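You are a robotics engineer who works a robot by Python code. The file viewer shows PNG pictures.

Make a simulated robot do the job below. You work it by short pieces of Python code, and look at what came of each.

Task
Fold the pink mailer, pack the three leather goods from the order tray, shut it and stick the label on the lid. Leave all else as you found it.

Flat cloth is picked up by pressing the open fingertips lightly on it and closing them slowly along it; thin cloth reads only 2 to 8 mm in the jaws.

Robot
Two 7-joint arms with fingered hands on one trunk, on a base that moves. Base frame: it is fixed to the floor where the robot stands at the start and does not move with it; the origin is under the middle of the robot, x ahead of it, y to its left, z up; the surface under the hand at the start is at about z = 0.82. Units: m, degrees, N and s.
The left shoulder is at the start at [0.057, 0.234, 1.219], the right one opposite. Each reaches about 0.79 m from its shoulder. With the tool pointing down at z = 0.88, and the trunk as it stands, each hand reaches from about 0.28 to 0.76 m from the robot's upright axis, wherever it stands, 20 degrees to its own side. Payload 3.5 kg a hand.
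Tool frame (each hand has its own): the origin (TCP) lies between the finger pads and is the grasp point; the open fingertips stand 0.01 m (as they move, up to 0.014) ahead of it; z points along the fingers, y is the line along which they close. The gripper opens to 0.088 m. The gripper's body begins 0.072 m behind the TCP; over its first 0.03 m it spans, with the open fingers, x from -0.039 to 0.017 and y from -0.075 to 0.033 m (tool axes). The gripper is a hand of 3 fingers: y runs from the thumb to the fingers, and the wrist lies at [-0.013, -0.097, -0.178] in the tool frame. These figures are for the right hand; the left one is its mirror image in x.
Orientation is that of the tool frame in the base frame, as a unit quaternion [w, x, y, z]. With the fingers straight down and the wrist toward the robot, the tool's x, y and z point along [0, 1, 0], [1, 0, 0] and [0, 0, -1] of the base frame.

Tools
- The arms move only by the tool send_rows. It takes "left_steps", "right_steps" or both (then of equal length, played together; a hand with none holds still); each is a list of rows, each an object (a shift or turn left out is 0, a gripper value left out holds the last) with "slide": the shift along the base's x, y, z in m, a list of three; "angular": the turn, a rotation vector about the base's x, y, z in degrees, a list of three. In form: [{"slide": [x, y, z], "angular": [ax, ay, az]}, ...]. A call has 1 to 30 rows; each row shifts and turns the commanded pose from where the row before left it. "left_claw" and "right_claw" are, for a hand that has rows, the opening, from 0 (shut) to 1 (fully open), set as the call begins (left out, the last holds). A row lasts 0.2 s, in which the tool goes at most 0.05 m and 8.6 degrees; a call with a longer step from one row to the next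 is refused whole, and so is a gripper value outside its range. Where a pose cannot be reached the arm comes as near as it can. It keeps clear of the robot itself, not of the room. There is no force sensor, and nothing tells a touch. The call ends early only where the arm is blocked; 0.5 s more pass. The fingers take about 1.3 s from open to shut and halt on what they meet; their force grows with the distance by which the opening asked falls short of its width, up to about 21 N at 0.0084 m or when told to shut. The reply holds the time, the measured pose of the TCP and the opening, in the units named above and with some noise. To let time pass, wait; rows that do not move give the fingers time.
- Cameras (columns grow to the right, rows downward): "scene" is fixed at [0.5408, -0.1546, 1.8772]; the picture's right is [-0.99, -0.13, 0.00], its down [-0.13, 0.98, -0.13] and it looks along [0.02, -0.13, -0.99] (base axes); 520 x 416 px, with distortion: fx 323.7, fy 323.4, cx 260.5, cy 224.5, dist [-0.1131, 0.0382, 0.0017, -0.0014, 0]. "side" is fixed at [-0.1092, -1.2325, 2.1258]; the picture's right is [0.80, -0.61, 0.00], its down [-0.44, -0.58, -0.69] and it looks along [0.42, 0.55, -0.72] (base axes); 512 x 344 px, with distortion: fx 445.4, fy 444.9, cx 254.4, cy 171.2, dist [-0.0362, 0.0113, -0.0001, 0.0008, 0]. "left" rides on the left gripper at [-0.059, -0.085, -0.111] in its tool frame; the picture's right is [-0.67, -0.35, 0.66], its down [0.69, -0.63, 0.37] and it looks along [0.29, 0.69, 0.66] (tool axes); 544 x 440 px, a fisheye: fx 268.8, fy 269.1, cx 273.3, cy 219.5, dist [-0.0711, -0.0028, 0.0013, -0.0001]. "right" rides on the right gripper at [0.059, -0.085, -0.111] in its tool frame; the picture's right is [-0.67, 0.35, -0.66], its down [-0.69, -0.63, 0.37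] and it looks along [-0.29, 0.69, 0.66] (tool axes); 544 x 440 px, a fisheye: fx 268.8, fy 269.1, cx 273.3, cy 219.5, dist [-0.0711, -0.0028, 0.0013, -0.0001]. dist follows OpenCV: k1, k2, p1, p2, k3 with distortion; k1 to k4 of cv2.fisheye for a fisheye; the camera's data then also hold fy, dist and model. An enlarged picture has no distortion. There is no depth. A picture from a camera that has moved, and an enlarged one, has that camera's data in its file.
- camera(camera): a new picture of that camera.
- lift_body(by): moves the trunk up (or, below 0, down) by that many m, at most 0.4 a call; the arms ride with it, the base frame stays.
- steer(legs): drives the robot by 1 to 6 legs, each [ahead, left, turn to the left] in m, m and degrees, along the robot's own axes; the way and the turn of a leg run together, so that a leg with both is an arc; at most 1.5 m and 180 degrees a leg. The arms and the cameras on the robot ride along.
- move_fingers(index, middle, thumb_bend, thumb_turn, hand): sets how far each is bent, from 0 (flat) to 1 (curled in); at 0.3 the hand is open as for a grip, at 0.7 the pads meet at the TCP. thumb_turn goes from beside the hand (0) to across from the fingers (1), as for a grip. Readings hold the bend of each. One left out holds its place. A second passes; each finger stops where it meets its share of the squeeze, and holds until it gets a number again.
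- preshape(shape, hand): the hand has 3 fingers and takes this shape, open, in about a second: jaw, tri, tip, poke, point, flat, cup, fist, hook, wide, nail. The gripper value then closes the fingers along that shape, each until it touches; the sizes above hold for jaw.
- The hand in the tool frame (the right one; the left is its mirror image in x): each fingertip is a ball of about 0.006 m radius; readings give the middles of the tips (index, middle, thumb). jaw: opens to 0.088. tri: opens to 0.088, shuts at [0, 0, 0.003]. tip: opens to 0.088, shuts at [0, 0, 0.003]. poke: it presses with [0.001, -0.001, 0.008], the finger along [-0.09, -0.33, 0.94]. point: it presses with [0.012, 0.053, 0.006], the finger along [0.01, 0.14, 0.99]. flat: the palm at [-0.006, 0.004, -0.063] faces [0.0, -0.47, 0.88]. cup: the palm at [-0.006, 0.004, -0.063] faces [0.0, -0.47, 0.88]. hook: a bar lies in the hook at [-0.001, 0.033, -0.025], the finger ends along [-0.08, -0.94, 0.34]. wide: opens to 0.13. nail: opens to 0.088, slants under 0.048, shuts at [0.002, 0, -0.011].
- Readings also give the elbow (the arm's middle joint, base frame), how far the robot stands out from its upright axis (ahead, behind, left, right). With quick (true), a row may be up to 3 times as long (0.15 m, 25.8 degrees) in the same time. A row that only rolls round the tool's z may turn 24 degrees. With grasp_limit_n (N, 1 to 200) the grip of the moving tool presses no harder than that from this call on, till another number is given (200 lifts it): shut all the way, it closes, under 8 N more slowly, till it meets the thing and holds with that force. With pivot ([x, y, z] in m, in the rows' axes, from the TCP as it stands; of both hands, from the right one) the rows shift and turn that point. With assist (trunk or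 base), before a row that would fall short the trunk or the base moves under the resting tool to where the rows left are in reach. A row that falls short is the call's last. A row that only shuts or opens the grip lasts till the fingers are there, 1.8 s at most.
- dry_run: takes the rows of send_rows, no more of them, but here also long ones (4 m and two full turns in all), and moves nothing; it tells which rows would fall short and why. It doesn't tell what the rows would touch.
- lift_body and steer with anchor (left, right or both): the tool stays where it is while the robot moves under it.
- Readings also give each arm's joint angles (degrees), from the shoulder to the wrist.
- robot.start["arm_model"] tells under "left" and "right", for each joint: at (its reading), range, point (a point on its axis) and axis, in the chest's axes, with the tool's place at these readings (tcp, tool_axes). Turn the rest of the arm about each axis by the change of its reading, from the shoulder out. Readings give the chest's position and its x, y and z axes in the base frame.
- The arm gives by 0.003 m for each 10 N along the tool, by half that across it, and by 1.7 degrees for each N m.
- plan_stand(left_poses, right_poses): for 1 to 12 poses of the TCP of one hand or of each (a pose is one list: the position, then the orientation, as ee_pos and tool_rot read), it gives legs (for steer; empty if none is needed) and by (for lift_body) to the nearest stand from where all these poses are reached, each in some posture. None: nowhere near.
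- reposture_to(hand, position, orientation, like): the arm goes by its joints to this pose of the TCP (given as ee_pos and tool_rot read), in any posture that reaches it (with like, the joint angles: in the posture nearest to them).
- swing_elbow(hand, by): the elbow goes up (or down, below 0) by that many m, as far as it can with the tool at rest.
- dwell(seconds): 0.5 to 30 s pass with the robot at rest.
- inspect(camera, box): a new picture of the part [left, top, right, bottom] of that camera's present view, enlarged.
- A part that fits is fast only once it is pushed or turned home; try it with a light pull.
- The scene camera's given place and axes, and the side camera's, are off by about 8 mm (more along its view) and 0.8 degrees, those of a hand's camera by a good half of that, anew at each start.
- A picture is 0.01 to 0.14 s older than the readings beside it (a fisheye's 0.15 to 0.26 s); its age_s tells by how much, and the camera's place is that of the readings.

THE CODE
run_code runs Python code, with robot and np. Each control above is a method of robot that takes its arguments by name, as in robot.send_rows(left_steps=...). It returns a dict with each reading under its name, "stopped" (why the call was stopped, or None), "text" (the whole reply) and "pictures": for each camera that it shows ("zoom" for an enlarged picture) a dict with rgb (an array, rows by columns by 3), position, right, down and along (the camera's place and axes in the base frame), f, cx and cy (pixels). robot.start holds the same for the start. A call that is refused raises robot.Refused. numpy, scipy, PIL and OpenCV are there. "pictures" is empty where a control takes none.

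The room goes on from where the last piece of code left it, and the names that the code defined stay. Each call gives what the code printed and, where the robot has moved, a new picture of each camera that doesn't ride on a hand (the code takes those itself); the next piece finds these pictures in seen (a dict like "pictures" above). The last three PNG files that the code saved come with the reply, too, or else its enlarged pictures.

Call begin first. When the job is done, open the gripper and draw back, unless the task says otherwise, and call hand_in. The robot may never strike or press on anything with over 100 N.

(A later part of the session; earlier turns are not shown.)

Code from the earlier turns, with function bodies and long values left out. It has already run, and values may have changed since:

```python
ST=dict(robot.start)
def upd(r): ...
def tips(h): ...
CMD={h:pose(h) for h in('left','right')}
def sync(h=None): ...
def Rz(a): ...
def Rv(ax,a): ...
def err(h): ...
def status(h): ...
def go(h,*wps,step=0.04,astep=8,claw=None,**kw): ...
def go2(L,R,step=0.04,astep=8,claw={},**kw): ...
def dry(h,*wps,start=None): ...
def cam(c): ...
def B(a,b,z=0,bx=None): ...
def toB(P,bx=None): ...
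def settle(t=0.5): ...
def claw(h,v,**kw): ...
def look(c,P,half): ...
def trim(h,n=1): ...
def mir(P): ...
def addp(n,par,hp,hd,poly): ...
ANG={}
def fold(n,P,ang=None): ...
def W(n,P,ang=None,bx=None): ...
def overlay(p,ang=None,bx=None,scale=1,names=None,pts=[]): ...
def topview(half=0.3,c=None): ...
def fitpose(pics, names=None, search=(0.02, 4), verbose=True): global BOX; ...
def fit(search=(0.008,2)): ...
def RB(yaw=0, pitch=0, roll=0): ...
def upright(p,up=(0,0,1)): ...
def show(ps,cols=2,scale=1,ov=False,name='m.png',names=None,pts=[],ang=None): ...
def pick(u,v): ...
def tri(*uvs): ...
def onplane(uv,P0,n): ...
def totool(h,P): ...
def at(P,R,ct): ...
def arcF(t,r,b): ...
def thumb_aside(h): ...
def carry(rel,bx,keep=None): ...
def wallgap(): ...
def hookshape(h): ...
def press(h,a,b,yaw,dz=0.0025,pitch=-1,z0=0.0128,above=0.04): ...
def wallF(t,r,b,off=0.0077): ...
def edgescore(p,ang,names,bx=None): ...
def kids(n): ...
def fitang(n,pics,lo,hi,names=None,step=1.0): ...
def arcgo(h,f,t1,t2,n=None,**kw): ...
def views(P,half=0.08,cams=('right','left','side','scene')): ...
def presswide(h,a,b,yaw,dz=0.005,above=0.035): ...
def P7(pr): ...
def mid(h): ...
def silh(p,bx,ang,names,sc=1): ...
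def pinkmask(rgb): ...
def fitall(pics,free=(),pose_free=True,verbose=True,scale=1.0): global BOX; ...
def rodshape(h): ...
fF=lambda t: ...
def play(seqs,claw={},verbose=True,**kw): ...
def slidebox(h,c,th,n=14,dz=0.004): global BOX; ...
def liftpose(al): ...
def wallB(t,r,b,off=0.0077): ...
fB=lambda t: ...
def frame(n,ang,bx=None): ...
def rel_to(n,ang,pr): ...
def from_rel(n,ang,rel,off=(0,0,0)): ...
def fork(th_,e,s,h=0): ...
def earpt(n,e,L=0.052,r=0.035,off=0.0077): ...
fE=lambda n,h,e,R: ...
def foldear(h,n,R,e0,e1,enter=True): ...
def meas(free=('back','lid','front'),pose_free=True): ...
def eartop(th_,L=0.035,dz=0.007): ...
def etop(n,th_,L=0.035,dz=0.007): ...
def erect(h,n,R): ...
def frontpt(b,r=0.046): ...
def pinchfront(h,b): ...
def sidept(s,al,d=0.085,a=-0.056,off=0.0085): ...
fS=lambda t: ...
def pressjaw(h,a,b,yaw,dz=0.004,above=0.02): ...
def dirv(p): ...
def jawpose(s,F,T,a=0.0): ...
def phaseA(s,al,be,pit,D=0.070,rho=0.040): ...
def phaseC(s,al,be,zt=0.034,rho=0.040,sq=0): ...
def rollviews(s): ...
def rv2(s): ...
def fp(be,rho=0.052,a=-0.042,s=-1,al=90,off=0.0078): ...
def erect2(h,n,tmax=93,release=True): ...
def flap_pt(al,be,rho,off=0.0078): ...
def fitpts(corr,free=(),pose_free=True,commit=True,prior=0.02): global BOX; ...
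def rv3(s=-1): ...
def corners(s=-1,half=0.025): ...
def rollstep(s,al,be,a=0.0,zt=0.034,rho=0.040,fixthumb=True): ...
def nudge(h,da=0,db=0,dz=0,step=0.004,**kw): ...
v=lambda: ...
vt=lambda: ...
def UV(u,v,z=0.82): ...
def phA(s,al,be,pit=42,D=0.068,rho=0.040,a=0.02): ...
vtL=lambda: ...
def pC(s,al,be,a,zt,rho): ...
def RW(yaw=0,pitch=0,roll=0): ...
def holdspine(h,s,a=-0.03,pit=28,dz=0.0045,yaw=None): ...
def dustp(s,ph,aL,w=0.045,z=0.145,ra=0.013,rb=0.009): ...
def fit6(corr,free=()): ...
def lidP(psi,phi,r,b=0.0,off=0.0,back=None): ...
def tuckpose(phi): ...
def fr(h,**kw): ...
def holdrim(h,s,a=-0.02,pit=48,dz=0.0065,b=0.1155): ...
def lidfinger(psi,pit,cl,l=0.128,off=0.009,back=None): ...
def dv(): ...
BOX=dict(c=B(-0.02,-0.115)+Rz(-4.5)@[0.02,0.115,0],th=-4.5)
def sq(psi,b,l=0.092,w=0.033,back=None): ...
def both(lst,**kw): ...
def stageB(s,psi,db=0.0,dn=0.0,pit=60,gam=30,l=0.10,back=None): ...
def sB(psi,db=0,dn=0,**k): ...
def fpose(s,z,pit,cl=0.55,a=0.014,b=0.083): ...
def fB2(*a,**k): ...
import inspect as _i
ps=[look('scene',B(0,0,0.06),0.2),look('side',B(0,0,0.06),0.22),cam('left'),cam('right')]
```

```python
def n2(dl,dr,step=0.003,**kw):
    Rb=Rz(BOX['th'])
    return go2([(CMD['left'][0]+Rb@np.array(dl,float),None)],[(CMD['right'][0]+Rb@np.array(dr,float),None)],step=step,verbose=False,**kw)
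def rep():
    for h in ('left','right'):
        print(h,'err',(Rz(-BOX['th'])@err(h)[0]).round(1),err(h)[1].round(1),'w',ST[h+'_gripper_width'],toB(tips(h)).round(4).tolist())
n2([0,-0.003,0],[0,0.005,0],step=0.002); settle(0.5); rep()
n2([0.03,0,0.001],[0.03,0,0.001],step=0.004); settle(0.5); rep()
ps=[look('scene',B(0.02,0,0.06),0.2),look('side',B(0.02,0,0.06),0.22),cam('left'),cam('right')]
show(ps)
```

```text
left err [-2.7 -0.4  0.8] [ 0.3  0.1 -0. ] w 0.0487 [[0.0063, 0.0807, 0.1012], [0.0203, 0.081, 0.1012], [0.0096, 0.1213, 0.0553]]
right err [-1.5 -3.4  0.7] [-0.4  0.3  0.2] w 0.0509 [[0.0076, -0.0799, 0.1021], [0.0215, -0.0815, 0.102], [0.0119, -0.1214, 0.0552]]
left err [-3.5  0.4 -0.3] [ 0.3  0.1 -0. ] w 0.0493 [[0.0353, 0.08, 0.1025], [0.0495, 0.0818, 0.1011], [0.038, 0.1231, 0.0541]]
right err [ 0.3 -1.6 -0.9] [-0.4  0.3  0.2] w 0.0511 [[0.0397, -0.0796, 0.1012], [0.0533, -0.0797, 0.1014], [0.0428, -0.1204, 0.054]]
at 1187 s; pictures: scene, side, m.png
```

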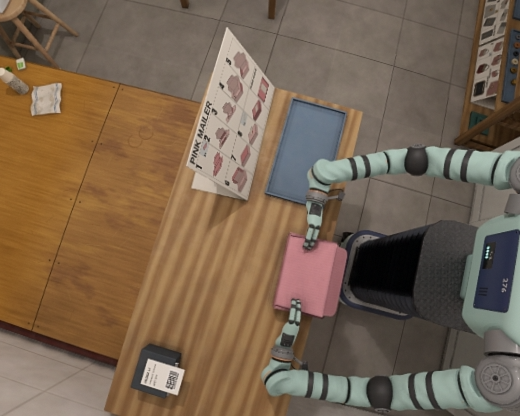

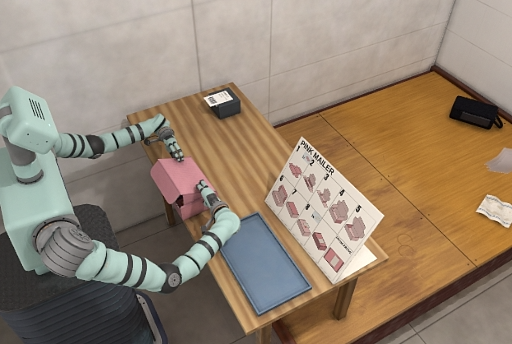

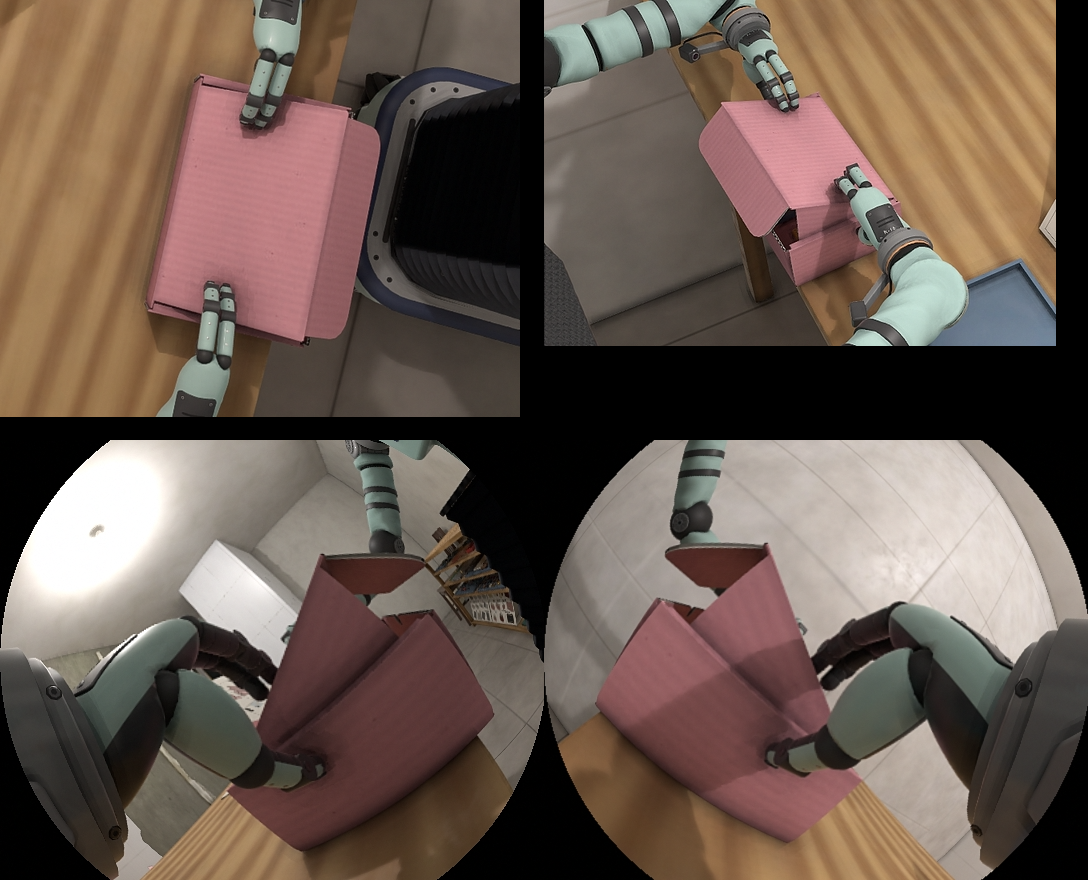

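```python
BOX['c']=B(0.03,0,0)
n2([0.05,0,0.0],[0.05,0,0.0],step=0.005); settle(0.5); BOX['c']=B(0.05,0,0); rep(); print(BOX, wallgap())
ps=[look('scene',B(0.0,0,0.06),0.2),look('side',B(0.0,0,0.06),0.22),cam('left'),cam('right')]
ANG['lid']=180-91-22
show(ps,ov=True)
```

```text
left err [-1.9  2.  -1.4] [ 0.3  0.1 -0.1] w 0.0486 [[0.0069, 0.0816, 0.1014], [0.021, 0.0834, 0.1], [0.0105, 0.1248, 0.0528]]
right err [-1.1 -1.  -0.2] [-0.2  0.2  0.2] w 0.0477 [[0.0083, -0.0792, 0.102], [0.0219, -0.0793, 0.1022], [0.0116, -0.1182, 0.056]]
{'c': array([ 0.43958497, -0.16292513,  0.82      ]), 'th': np.float64(-6.8666944915367)} 0.357
at 1190 s; pictures: scene, side, m.png
```

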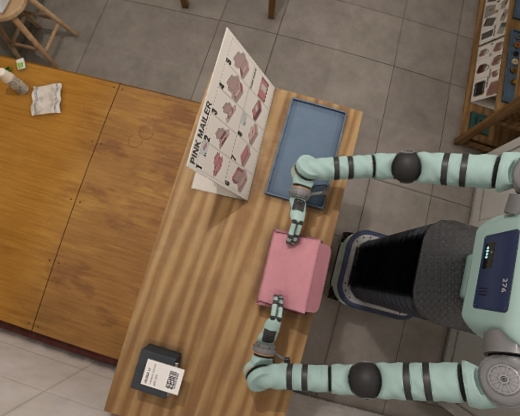

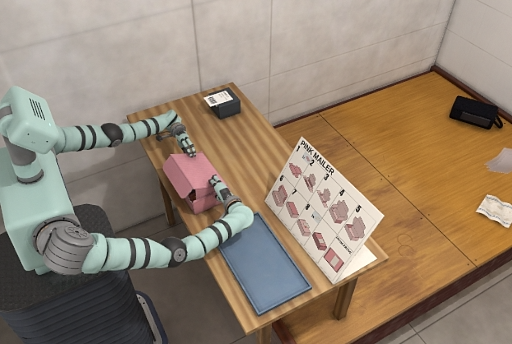

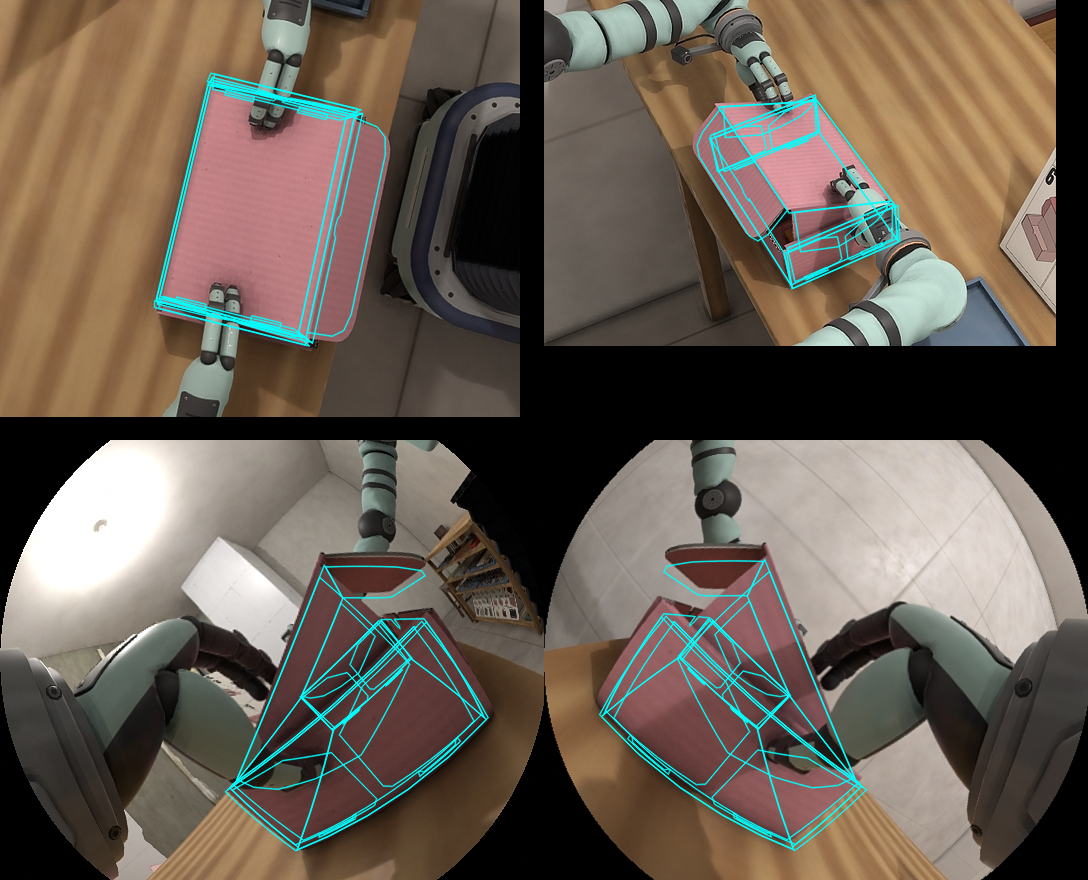

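```python
n2([0,0.003,0],[0,-0.004,0],step=0.002)
nudge('right',0,-0.012,0.004); nudge('right',0,-0.04,0.05,step=0.015); settle(0.5)
ps=meas(free=('lid','tuck','front')); print(BOX,ANG)
ps+= [cam('left'),cam('right')]
show(ps,ov=True,names=['front','lid','tuck','sideL','sideR'])
cl=0.42; FT=np.array([-0.002,0.006+0.044*cl,0.003])
def tk(psi,pit,l=0.016,off=0.0075,b=0.0): return at(lidP(psi,0,-l,b,off),RB(0,pit),FT)
print(dry('right',(CMD['right'][0]+[0,0,0.08],None),tk(25,10,off=0.06),tk(25,10),tk(25,44),tk(18,50)))
```

```text
box [ 0.4364 -0.1612] -6.8 {'lid': np.float64(65.5), 'tuck': np.float64(63.8), 'front': np.float64(93.5)}
{'c': array([ 0.43637092, -0.16115483,  0.82      ]), 'th': np.float64(-6.8055788087075415)} {'front': np.float64(93.53704212450008), 'back': 91, 'lid': np.float64(65.54212170604802), 'earBL': 90, 'earFL': 90, 'earBR': 90, 'earFR': 90, 'sideL': 90, 'sideR': 90, 'spineR': 90, 'innerR': 90, 'spineL': 90, 'innerL': 90, 'dustR': np.float64(81.2207516509746), 'dustL': np.float64(81.70968246789772), 'tuck': np.float64(63.841482224064066)}
every row is in reach
right fingertips at the last pose, as now bent (base frame): [[0.393, -0.149, 0.938], [0.391, -0.163, 0.938], [0.353, -0.149, 0.893]]
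at 1195 s; pictures: scene, side, m.png
```

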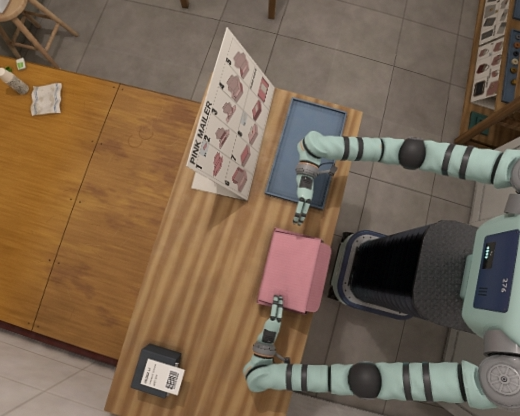

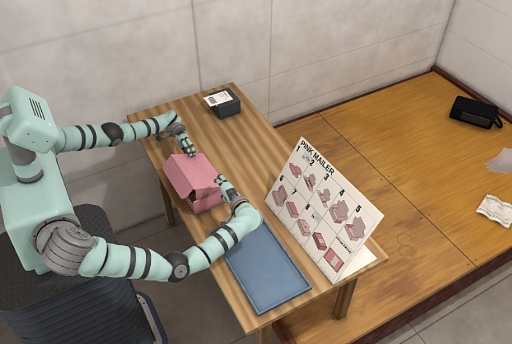

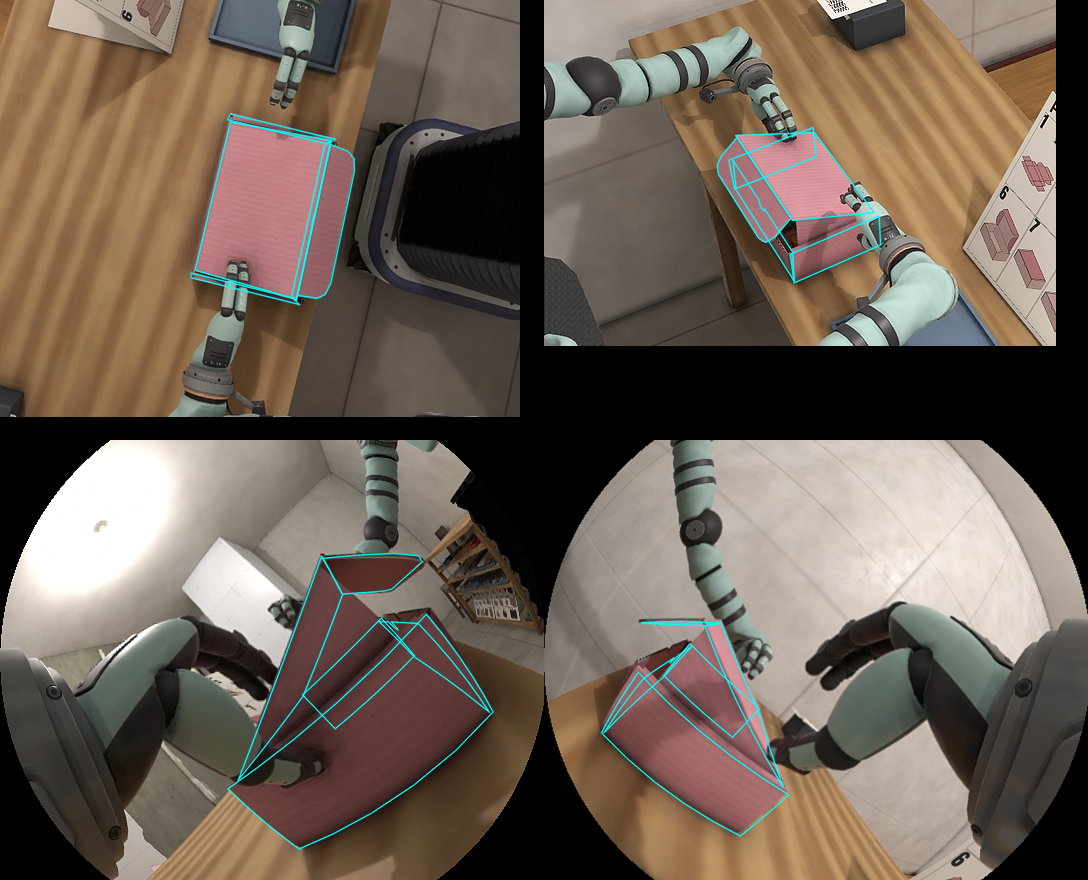

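```python
ANG['front']=86.6
go('right',(CMD['right'][0]+[0,0,0.08],None),tk(24,10,off=0.06),claw=0.42,verbose=False); 
go('right',tk(24,10,off=0.018),step=0.012,verbose=False); trim('right'); settle(0.5); rep(); print(ST['right_fingertips'])
ps=[look('scene',B(0.0,0,0.06),0.2),look('side',B(-0.03,0,0.08),0.18),cam('left'),cam('right')]
show(ps,ov=True,names=['front','lid','tuck'],pts=list(tips('right')))
```

```text
left err [-3.   0.  -1.8] [ 0.  -0.1  0.1] w 0.0483 [[0.0093, 0.0813, 0.1011], [0.0237, 0.0828, 0.1001], [0.013, 0.123, 0.0542]]
right err [ 0.7  0.1 -1.6] [-0.1  0.2 -0.2] w 0.0375 [[-0.0368, 0.0071, 0.1354], [-0.0378, -0.007, 0.1347], [-0.0859, 0.0022, 0.128]]
[[0.0051, 0.0247, 0.0029], [-0.009, 0.0237, 0.0034], [0.0001, -0.0249, 0.0018]]
at 1201 s; pictures: scene, side, m.png
```

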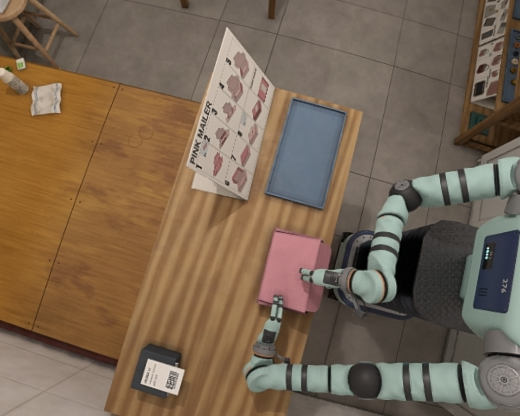

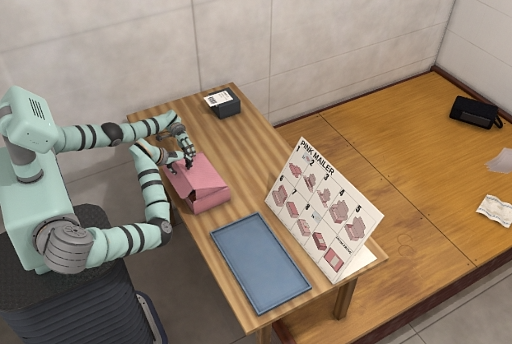

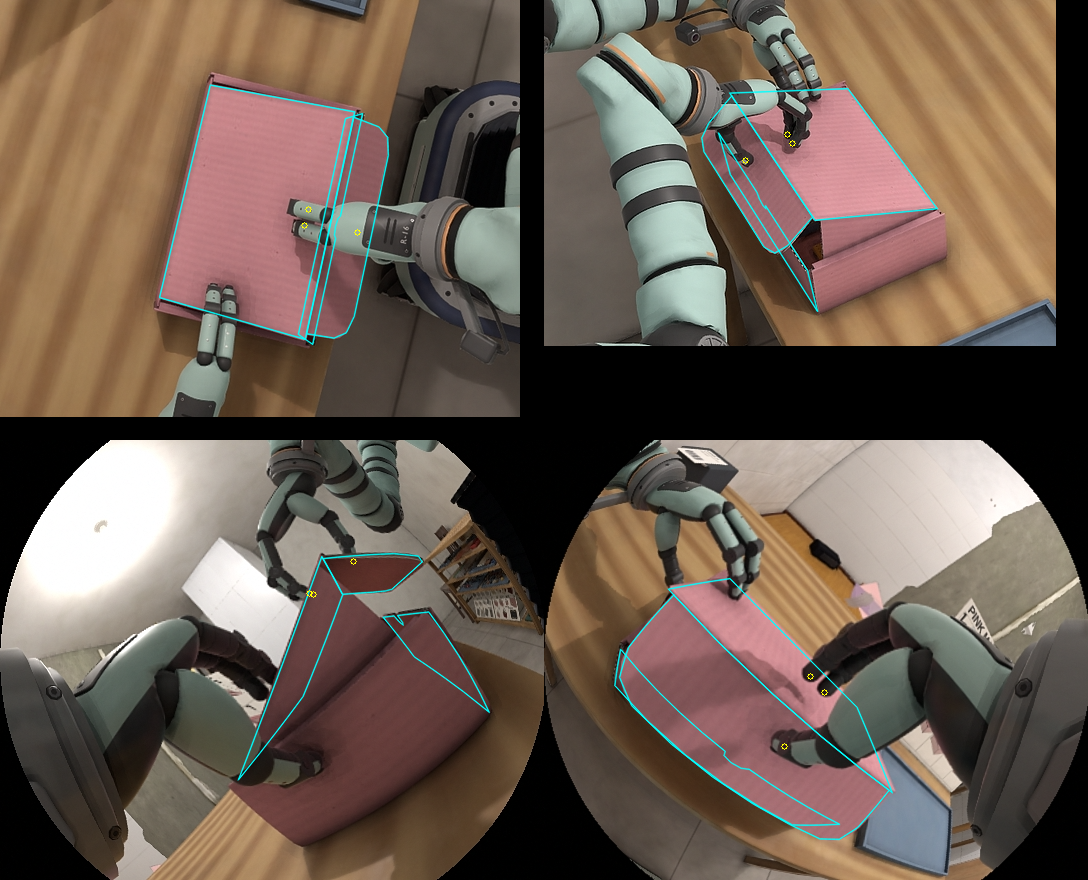

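```python
nudge('left',0,0.008,0.008,step=0.002); nudge('left',0,0.03,0.04,step=0.012); settle(0.5)
def brace(a,z=0.05,b=0.0,yaw=-87,pit=0,roll=-15,cl=1.0):
    return at(B(a,b,z),RB(yaw,pit,roll),np.array([-0.0025,0,0.002]))
for kw in [dict(),dict(roll=-8),dict(roll=-15,pit=15),dict(roll=-10,pit=25,b=0.02)]:
    print(kw,dry('left',(CMD['left'][0]+[0,0,0.04],None),brace(0.10,0.16,**kw),brace(0.10,0.05,**kw),brace(0.083,0.05,**kw)))
ps=meas(free=('lid','tuck'),pose_free=True); ps+=[cam('left'),cam('right')]
show(ps,ov=True,names=['front','lid','tuck','sideL','sideR'],pts=list(tips('right')))
print(ST['chest'] if 'chest' in ST else [k for k in ST])
```

```text
{} left hand would fall short: row 2, 3, 4 (row 2: the arm is stretched; short by 0.06 m and 19.0 degrees; the last pose is in reach with the trunk moved by -0.2 m; with assist the robot looks for a place from which the rows are in reach)
left fingertips at the last pose, as now bent (base frame): [[0.511, -0.201, 0.869], [0.525, -0.202, 0.865], [0.52, -0.141, 0.869]]
{'roll': -8} left hand would fall short: row 2, 3, 4 (row 2: the arm is stretched; short by 0.034 m and 10.0 degrees; the last pose is in reach with the trunk moved by -0.15 m; with assist the robot looks for a place from which the rows are in reach)
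left fingertips at the last pose, as now bent (base frame): [[0.511, -0.201, 0.869], [0.525, -0.202, 0.867], [0.52, -0.141, 0.869]]
{'roll': -15, 'pit': 15} left hand would fall short: row 2, 3, 4 (row 2: the arm is stretched; short by 0.06 m and 15.0 degrees; the last pose is in reach with the trunk moved by -0.15 m; with assist the robot looks for a place from which the rows are in reach)
left fingertips at the last pose, as now bent (base frame): [[0.513, -0.201, 0.876], [0.527, -0.202, 0.873], [0.518, -0.142, 0.861]]
{'roll': -10, 'pit': 25, 'b': 0.02} left hand would fall short: row 2, 3, 4 (row 2: the arm is stretched; short by 0.048 m and 9.0 degrees; the last pose is in reach with the trunk moved by -0.15 m; with assist the robot looks for a place from which the rows are in reach)
left fingertips at the last pose, as now bent (base frame): [[0.516, -0.179, 0.881], [0.53, -0.18, 0.879], [0.52, -0.124, 0.856]]
box [ 0.4363 -0.1611] -6.8 {'lid': np.float64(60.6), 'tuck': np.float64(63.2)}
['stopped', 'text', 'time', 'left_ee_pos', 'left_tool_rot', 'left_gripper_width', 'left_shape', 'left_bend', 'left_fingertips', 'left_joint angles', 'left_elbow', 'right_ee_pos', 'right_tool_rot', 'right_gripper_width', 'right_shape', 'right_bend', 'right_fingertips', 'right_joint angles', 'right_elbow', 'trunk travel left (down, up)', 'robot x, y, heading', 'stands out', 'chest position', 'chest axes', 'pictures', 'arm_model', "left joints allow a turn about the tool's z of", "right joints allow a turn about the tool's z of", 'stopped in row 7 (left hand)', 'right hand out of reach, approached as far as the arm can', 'stopped in row 2 (left hand)', 'left hand out of reach, approached as far as the arm can']
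at 1206 s; pictures: scene, side, m.png
```

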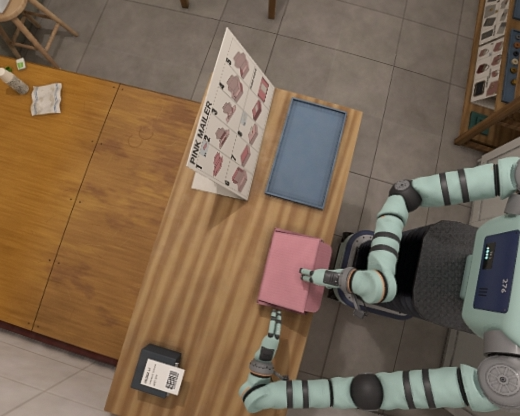

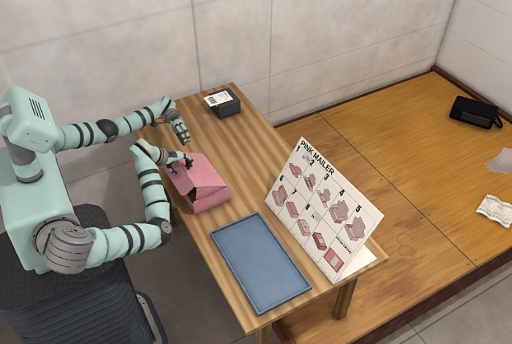

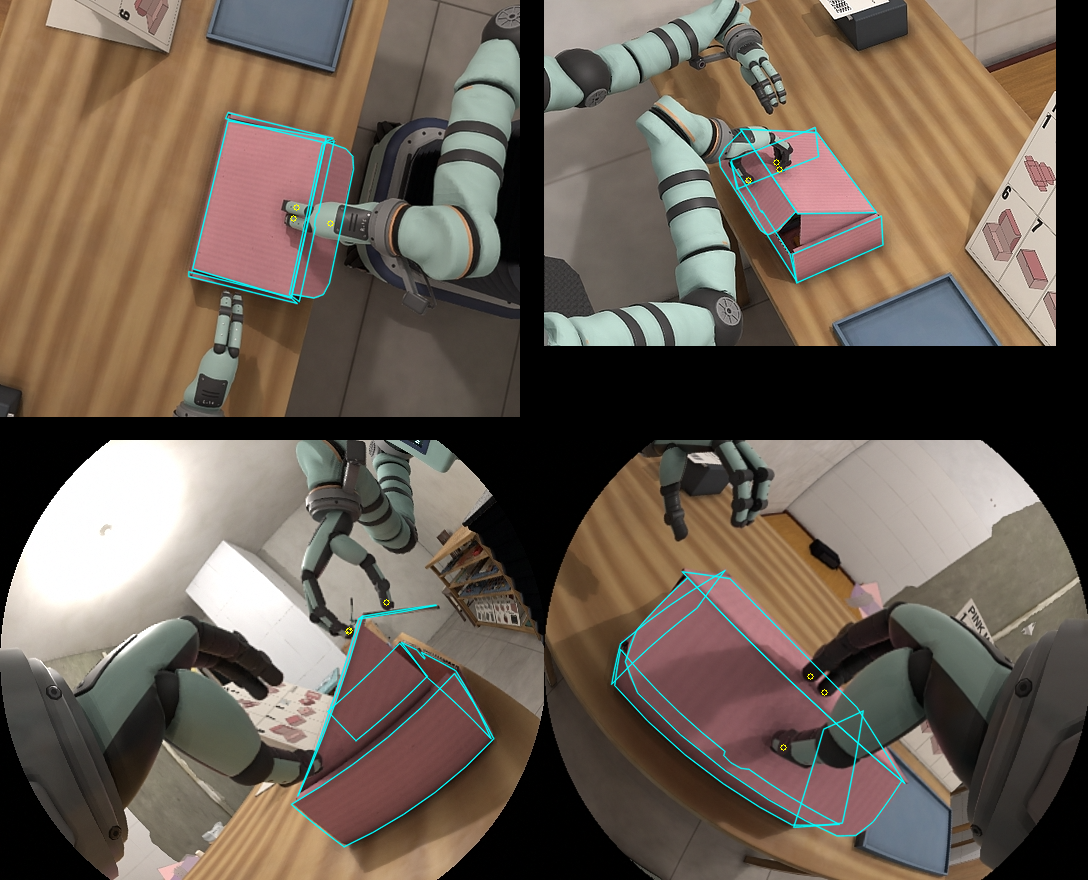

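```python
for k in ['trunk travel left (down, up)','robot x, y, heading','stands out','chest position','chest axes','left_elbow','right_elbow','left_joint angles','right_joint angles']: print(k,ST[k])
Lp=[P7(brace(0.10,0.16,roll=-8)),P7(brace(0.10,0.05,roll=-8)),P7(brace(0.083,0.05,roll=-8))]
Rp=[P7(tk(28,10)),P7(tk(28,42)),P7(tk(18,50)),P7(tk(0,30))]
print(robot.plan_stand(left_poses=Lp,right_poses=Rp)['text'])
for kw in [dict(roll=0),dict(roll=0,pit=20),dict(roll=5,pit=20),dict(roll=0,pit=40,b=0.0,z=0.03)]:
    z=kw.pop('z',0.05)
    print(kw,dry('left',brace(0.10,0.16,**kw),brace(0.10,z,**kw),brace(0.083,z,**kw)))
```

```text
trunk travel left (down, up) [-0.266, 0.188]
robot x, y, heading [-0.1222, -0.1981, -8.3]
stands out [0.611, 0.257, 0.513, 0.308]
chest position [-0.1159, -0.1987, 1.1909]
chest axes [[0.9844, -0.1462, -0.0982], [0.1468, 0.9892, -0.0016], [0.0974, -0.0129, 0.9952]]
left_elbow [0.2128, 0.1166, 1.0433]
right_elbow [0.1475, -0.4028, 1.0201]
left_joint angles [50.8, 32.2, 7.7, 33.5, 154.2, -130.0, -48.3]
right_joint angles [60.4, -1.5, -51.7, 89.1, 42.8, -122.3, 108.6]
legs: [[0.075, 0.0, 0.0], [0.0, 0.0, -15.0]]
by: -0.1
{'roll': 0} left hand would fall short: row 2 (row 2: the arm is stretched; short by 0.084 m and 0.0 degrees; another posture of the arm reaches the last pose; with assist the robot looks for a place from which the rows are in reach)
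left fingertips at the last pose, as now bent (base frame): [[0.511, -0.201, 0.868], [0.525, -0.202, 0.868], [0.52, -0.141, 0.869]]
{'roll': 0, 'pit': 20} left hand would fall short: row 2, 3 (row 2: the arm is stretched; short by 0.099 m and 0.0 degrees; the last pose is in reach with the trunk moved by -0.1 m; with assist the robot looks for a place from which the rows are in reach)
left fingertips at the last pose, as now bent (base frame): [[0.511, -0.2, 0.879], [0.525, -0.201, 0.879], [0.52, -0.143, 0.859]]
{'roll': 5, 'pit': 20} left hand would fall short: row 2 (row 2: the arm is stretched; short by 0.045 m and 0.0 degrees; another posture of the arm reaches the last pose; with assist the robot looks for a place from which the rows are in reach)
left fingertips at the last pose, as now bent (base frame): [[0.511, -0.2, 0.878], [0.524, -0.201, 0.88], [0.521, -0.143, 0.859]]
{'roll': 0, 'pit': 40, 'b': 0.0} left hand would fall short: row 1, 2, 3 (row 1: the arm is stretched; short by 0.04 m and 2.0 degrees; the last pose is in reach with the trunk moved by -0.15 m; with assist the robot looks for a place from which the rows are in reach)
left fingertips at the last pose, as now bent (base frame): [[0.512, -0.195, 0.868], [0.526, -0.196, 0.868], [0.52, -0.148, 0.829]]
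at 1206 s; pictures: scene, side
```

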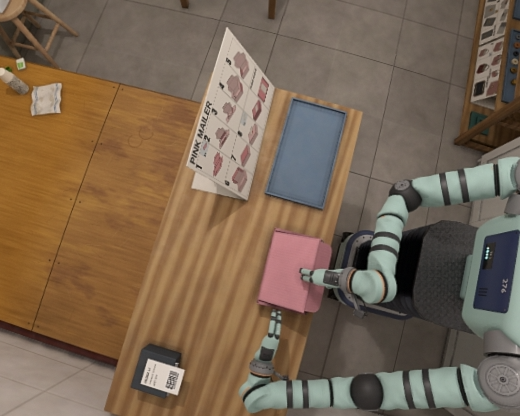

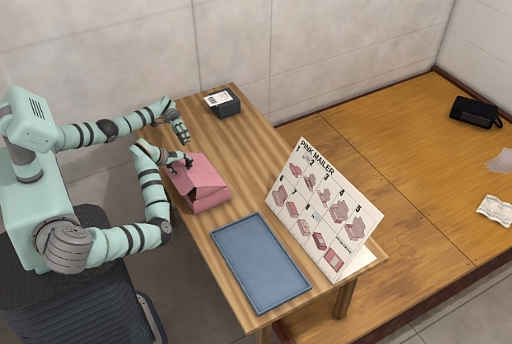

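```python
nudge('left',0,0.02,0.03,step=0.02)
keep=dict(CMD)
r=robot.steer(legs=[[0.075,0,0],[0,0,-14]],anchor='both'); upd(r); print(r['stopped'],ST['robot x, y, heading']); rep()
r=robot.lift_body(by=-0.06,anchor='both'); upd(r); print(r['stopped']); rep(); sync()
print(ST['left_elbow'],ST['right_elbow'],ST['right_joint angles'],wallgap())
for kw in [dict(roll=-15),dict(roll=-8),dict(roll=-8,pit=15)]:
    print(kw,dry('left',brace(0.10,0.16,**kw),brace(0.10,0.05,**kw),brace(0.083,0.05,**kw)))
print(dry('right',tk(28,12),tk(28,42),tk(18,50),tk(0,30)))
ps=meas(free=('lid','tuck'),pose_free=True); ps+=[cam('left'),cam('right')]
show(ps,ov=True,names=['front','lid','tuck','sideL','sideR'],pts=list(tips('right')))
```

```text
None [-0.0398, -0.21, -22.2]
left err [-2.2 -1.6 -1.4] [ 0.   0.1 -0.1] w 0.0482 [[0.0101, 0.1376, 0.1795], [0.0247, 0.1382, 0.1798], [0.0138, 0.1784, 0.134]]
right err [ 1.4  0.1 -0.9] [-0.1  0.2 -0.1] w 0.0381 [[-0.0353, 0.0067, 0.136], [-0.037, -0.007, 0.1354], [-0.0851, 0.0022, 0.1287]]
None
left err [-2.5 -1.4 -1.2] [-0.1  0.1 -0.1] w 0.0482 [[0.0098, 0.1378, 0.1797], [0.0244, 0.1384, 0.1801], [0.0135, 0.1786, 0.1341]]
right err [ 1.2  0.4 -0.8] [-0.1  0.2 -0.1] w 0.0375 [[-0.0354, 0.007, 0.1361], [-0.0356, -0.0065, 0.1353], [-0.0859, 0.0025, 0.1281]]
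[0.222, 0.1412, 0.9527] [0.1583, -0.4002, 1.0053] [59.2, -14.6, -59.9, 91.7, 43.2, -128.1, 110.6] 0.308
{'roll': -15} every row is in reach
left fingertips at the last pose, as now bent (base frame): [[0.515, -0.201, 0.87], [0.529, -0.202, 0.866], [0.524, -0.141, 0.87]]
{'roll': -8} every row is in reach
left fingertips at the last pose, as now bent (base frame): [[0.515, -0.201, 0.87], [0.529, -0.202, 0.868], [0.524, -0.141, 0.87]]
{'roll': -8, 'pit': 15} every row is in reach
left fingertips at the last pose, as now bent (base frame): [[0.516, -0.2, 0.877], [0.53, -0.201, 0.875], [0.523, -0.142, 0.862]]
every row is in reach
right fingertips at the last pose, as now bent (base frame): [[0.381, -0.148, 0.895], [0.38, -0.162, 0.894], [0.336, -0.148, 0.871]]
box [ 0.4363 -0.1611] -6.8 {'lid': np.float64(60.6), 'tuck': np.float64(63.2)}
at 1212 s; pictures: scene, side, m.png
```

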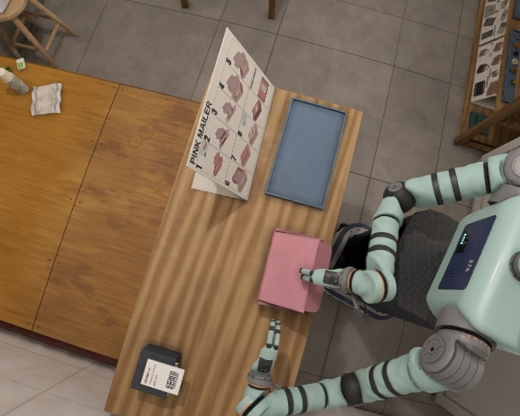

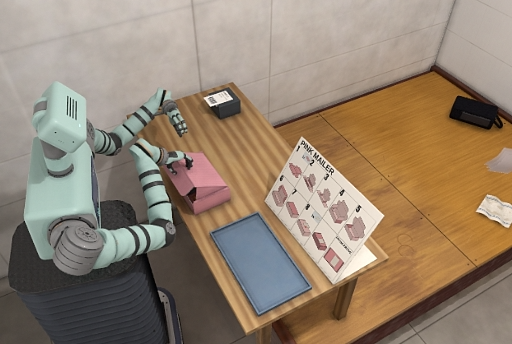

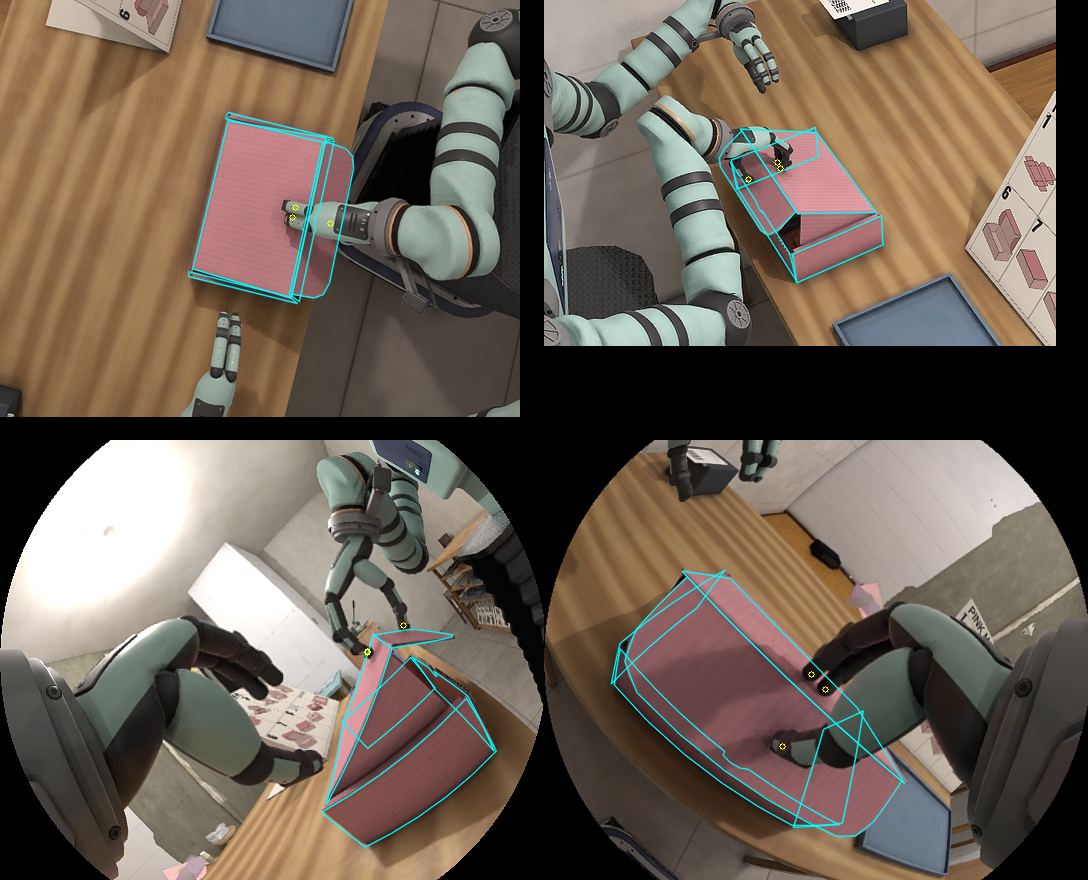

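```python
r=robot.swing_elbow(hand='left',by=0.08); upd(r); print(ST['left_elbow'],wallgap())
go('left',brace(0.09,0.17,b=0.09,roll=-12,pit=15),brace(0.105,0.13,roll=-12),claw=1.0,step=0.03,verbose=False); print(ST['left_elbow'],wallgap())
go('left',brace(0.10,0.052,roll=-12),step=0.015,verbose=False); trim('left'); settle(0.5); rep(); print(ST['left_elbow'])
ps=[look('scene',B(0.03,0,0.06),0.18),look('side',B(0.03,0,0.06),0.18),cam('left'),cam('right')]
show(ps,ov=True,names=['back','lid','tuck'],pts=list(tips('left')))
```

```text
[0.222, 0.1412, 0.9527] 0.308
[0.3535, 0.0415, 1.0272] 0.387
left err [ 0.3 -1.1 -1.3] [ 0.1 -0.1  0. ] w 0.0817 [[0.1003, -0.051, 0.0507], [0.1146, -0.0508, 0.0471], [0.1007, 0.0486, 0.0511]]
right err [ 0.1 -0.6 -0.6] [0.1 0.1 0.1] w 0.0385 [[-0.0353, 0.0064, 0.1355], [-0.0368, -0.0069, 0.1354], [-0.0858, 0.0019, 0.1275]]
[0.3302, 0.0267, 0.9941]
at 1220 s; pictures: scene, side, m.png
```

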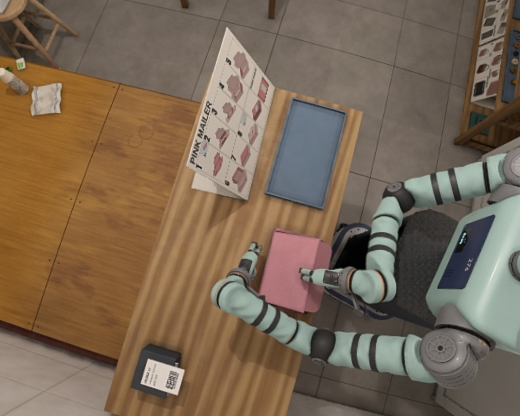

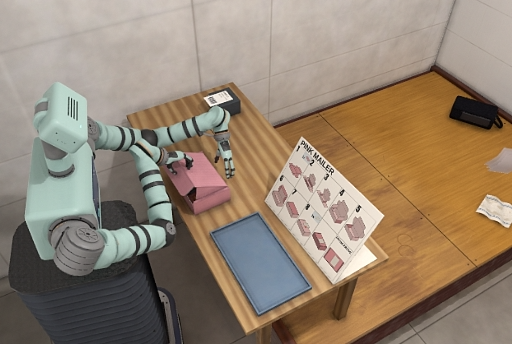

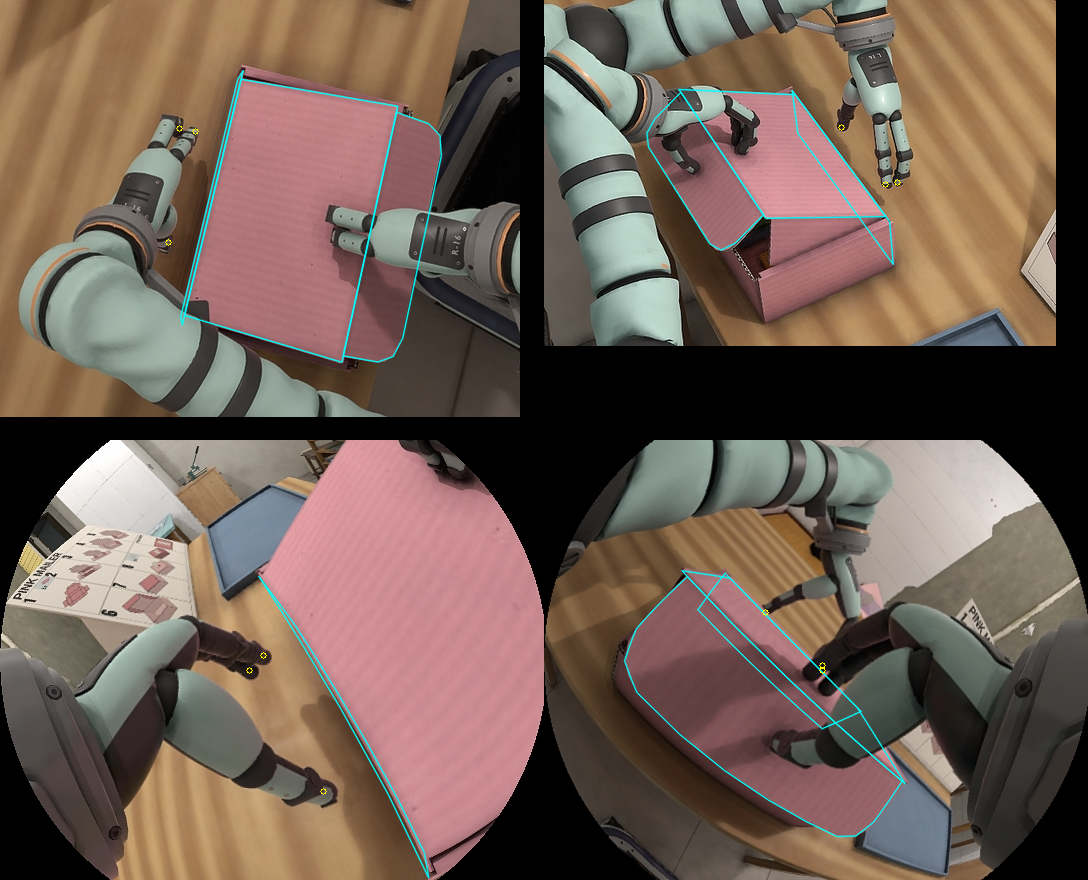

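```python
nudge('left',-0.018,0,0,step=0.003); settle(0.5); rep()
ps=meas(free=('lid','tuck'),pose_free=True); ps+=[cam('left'),cam('right')]
show(ps,ov=True,names=['back','lid','tuck','sideR'],pts=list(tips('left')))
```

```text
left err [ 1.2 -1.1 -0.6] [ 0.  -0.2 -0.1] w 0.0817 [[0.0831, -0.051, 0.0514], [0.0974, -0.0509, 0.0478], [0.0837, 0.0486, 0.0518]]
right err [-0.  -0.6 -0.1] [ 0.  -0.  -0.1] w 0.0375 [[-0.0354, 0.0063, 0.136], [-0.0355, -0.0076, 0.1346], [-0.0859, 0.002, 0.128]]
box [ 0.4364 -0.1612] -6.9 {'lid': np.float64(60.5), 'tuck': np.float64(63.2)}
at 1228 s; pictures: scene, side, m.png
```

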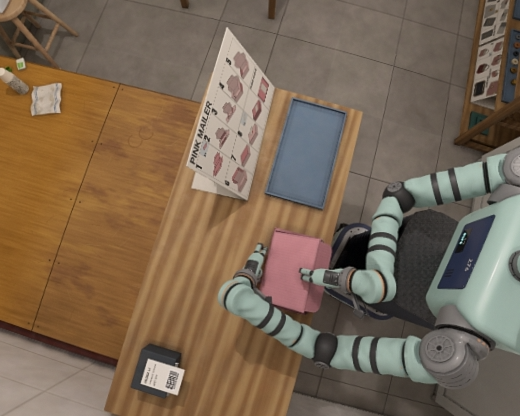

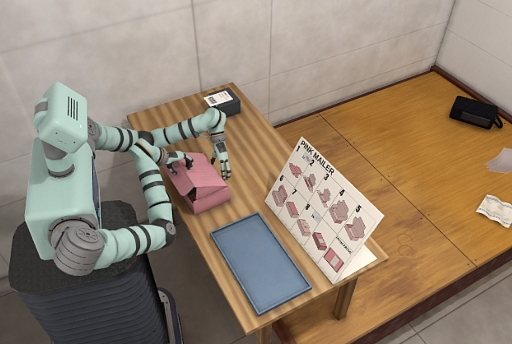

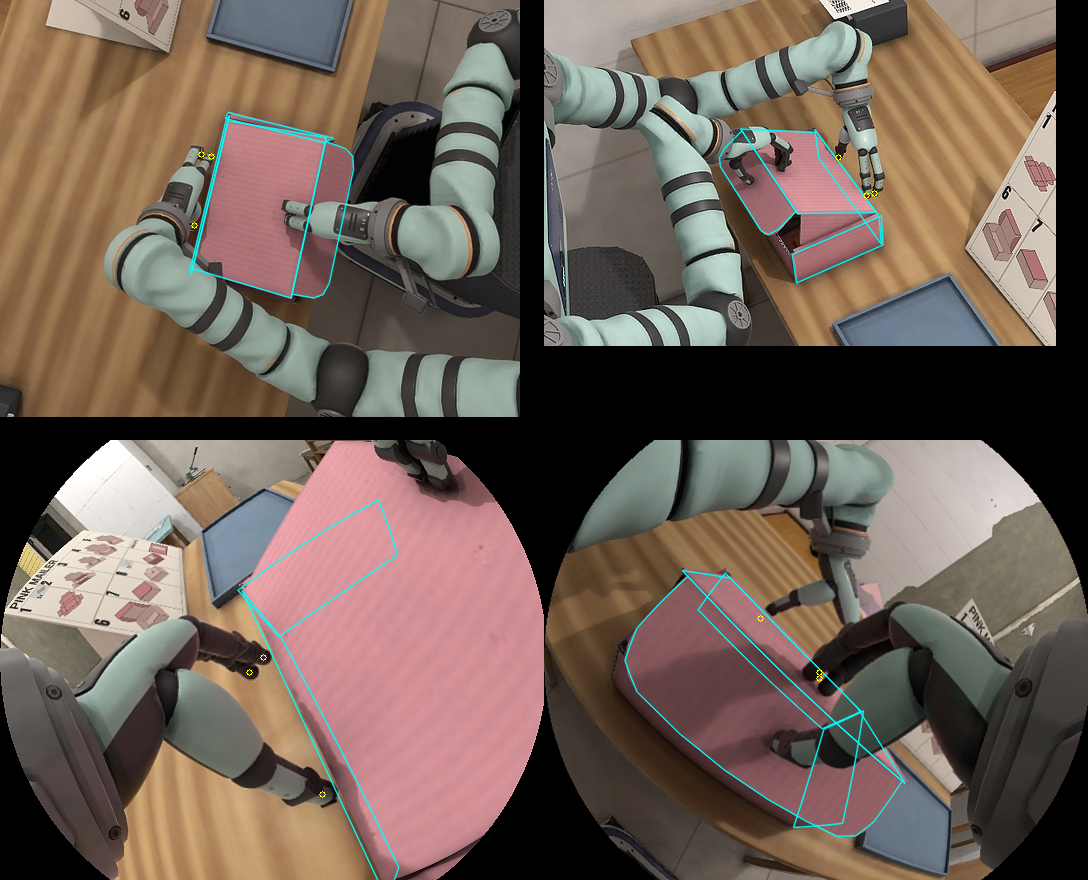

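```python
nudge('left',-0.0015,0,0)
def phi_pred(psi,off=0.008):
    T=toB(tips('right'))[2]; E=toB(lidP(psi,0,0)); d=np.array([T[0]-E[0],T[2]-E[2]]); L=np.linalg.norm(d)
    ang=np.degrees(np.arctan2(d[1],-d[0]))-np.degrees(np.arcsin(off/L)); return psi-ang, np.sqrt(L*L-off*off)
def tipaz(psi,phi): return toB(lidP(psi,phi,0.0615))[[0,2]].round(4)
go('right',tk(28.5,12),step=0.004,verbose=False); rep(); print(phi_pred(28.5))
go('right',*[tk(28.5,p) for p in (16,20,24,28,31)],step=0.004,astep=2.5,verbose=False); settle(0.5); rep(); print(phi_pred(28.5))
ANG['tuck']=phi_pred(28.5)[0]
ps=meas(free=('lid','tuck'),pose_free=True); ps+=[cam('left'),cam('right')]
show(ps,ov=True,names=['front','lid','tuck','sideR'],pts=list(tips('right')))
```

```text
left err [ 0.4 -1.9  0.5] [ 0.  -0.2 -0.1] w 0.0817 [[0.0808, -0.0516, 0.0525], [0.0951, -0.0515, 0.0489], [0.0812, 0.0479, 0.0529]]
right err [-0.2 -0.7 -1.5] [-0.  0.  0.] w 0.0386 [[-0.0361, 0.006, 0.1347], [-0.0361, -0.0075, 0.1349], [-0.0862, 0.0015, 0.1248]]
(np.float64(63.4042175461078), np.float64(0.033012015974591816))
left err [ 0.4 -1.5  0.9] [ 0.  -0.2 -0.1] w 0.0817 [[0.0807, -0.0512, 0.0529], [0.095, -0.0511, 0.0493], [0.0812, 0.0483, 0.0533]]
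right err [ 0.6  0.2 -0.3] [0.1 0.1 0. ] w 0.0351 [[-0.0354, 0.0069, 0.1362], [-0.0363, -0.0063, 0.1348], [-0.0786, 0.0021, 0.1098]]
(np.float64(89.9638701904753), np.float64(0.03549242314748735))
box [ 0.4397 -0.1621] -7.0 {'lid': np.float64(63.1), 'tuck': np.float64(81.6)}
at 1237 s; pictures: scene, side, m.png
```

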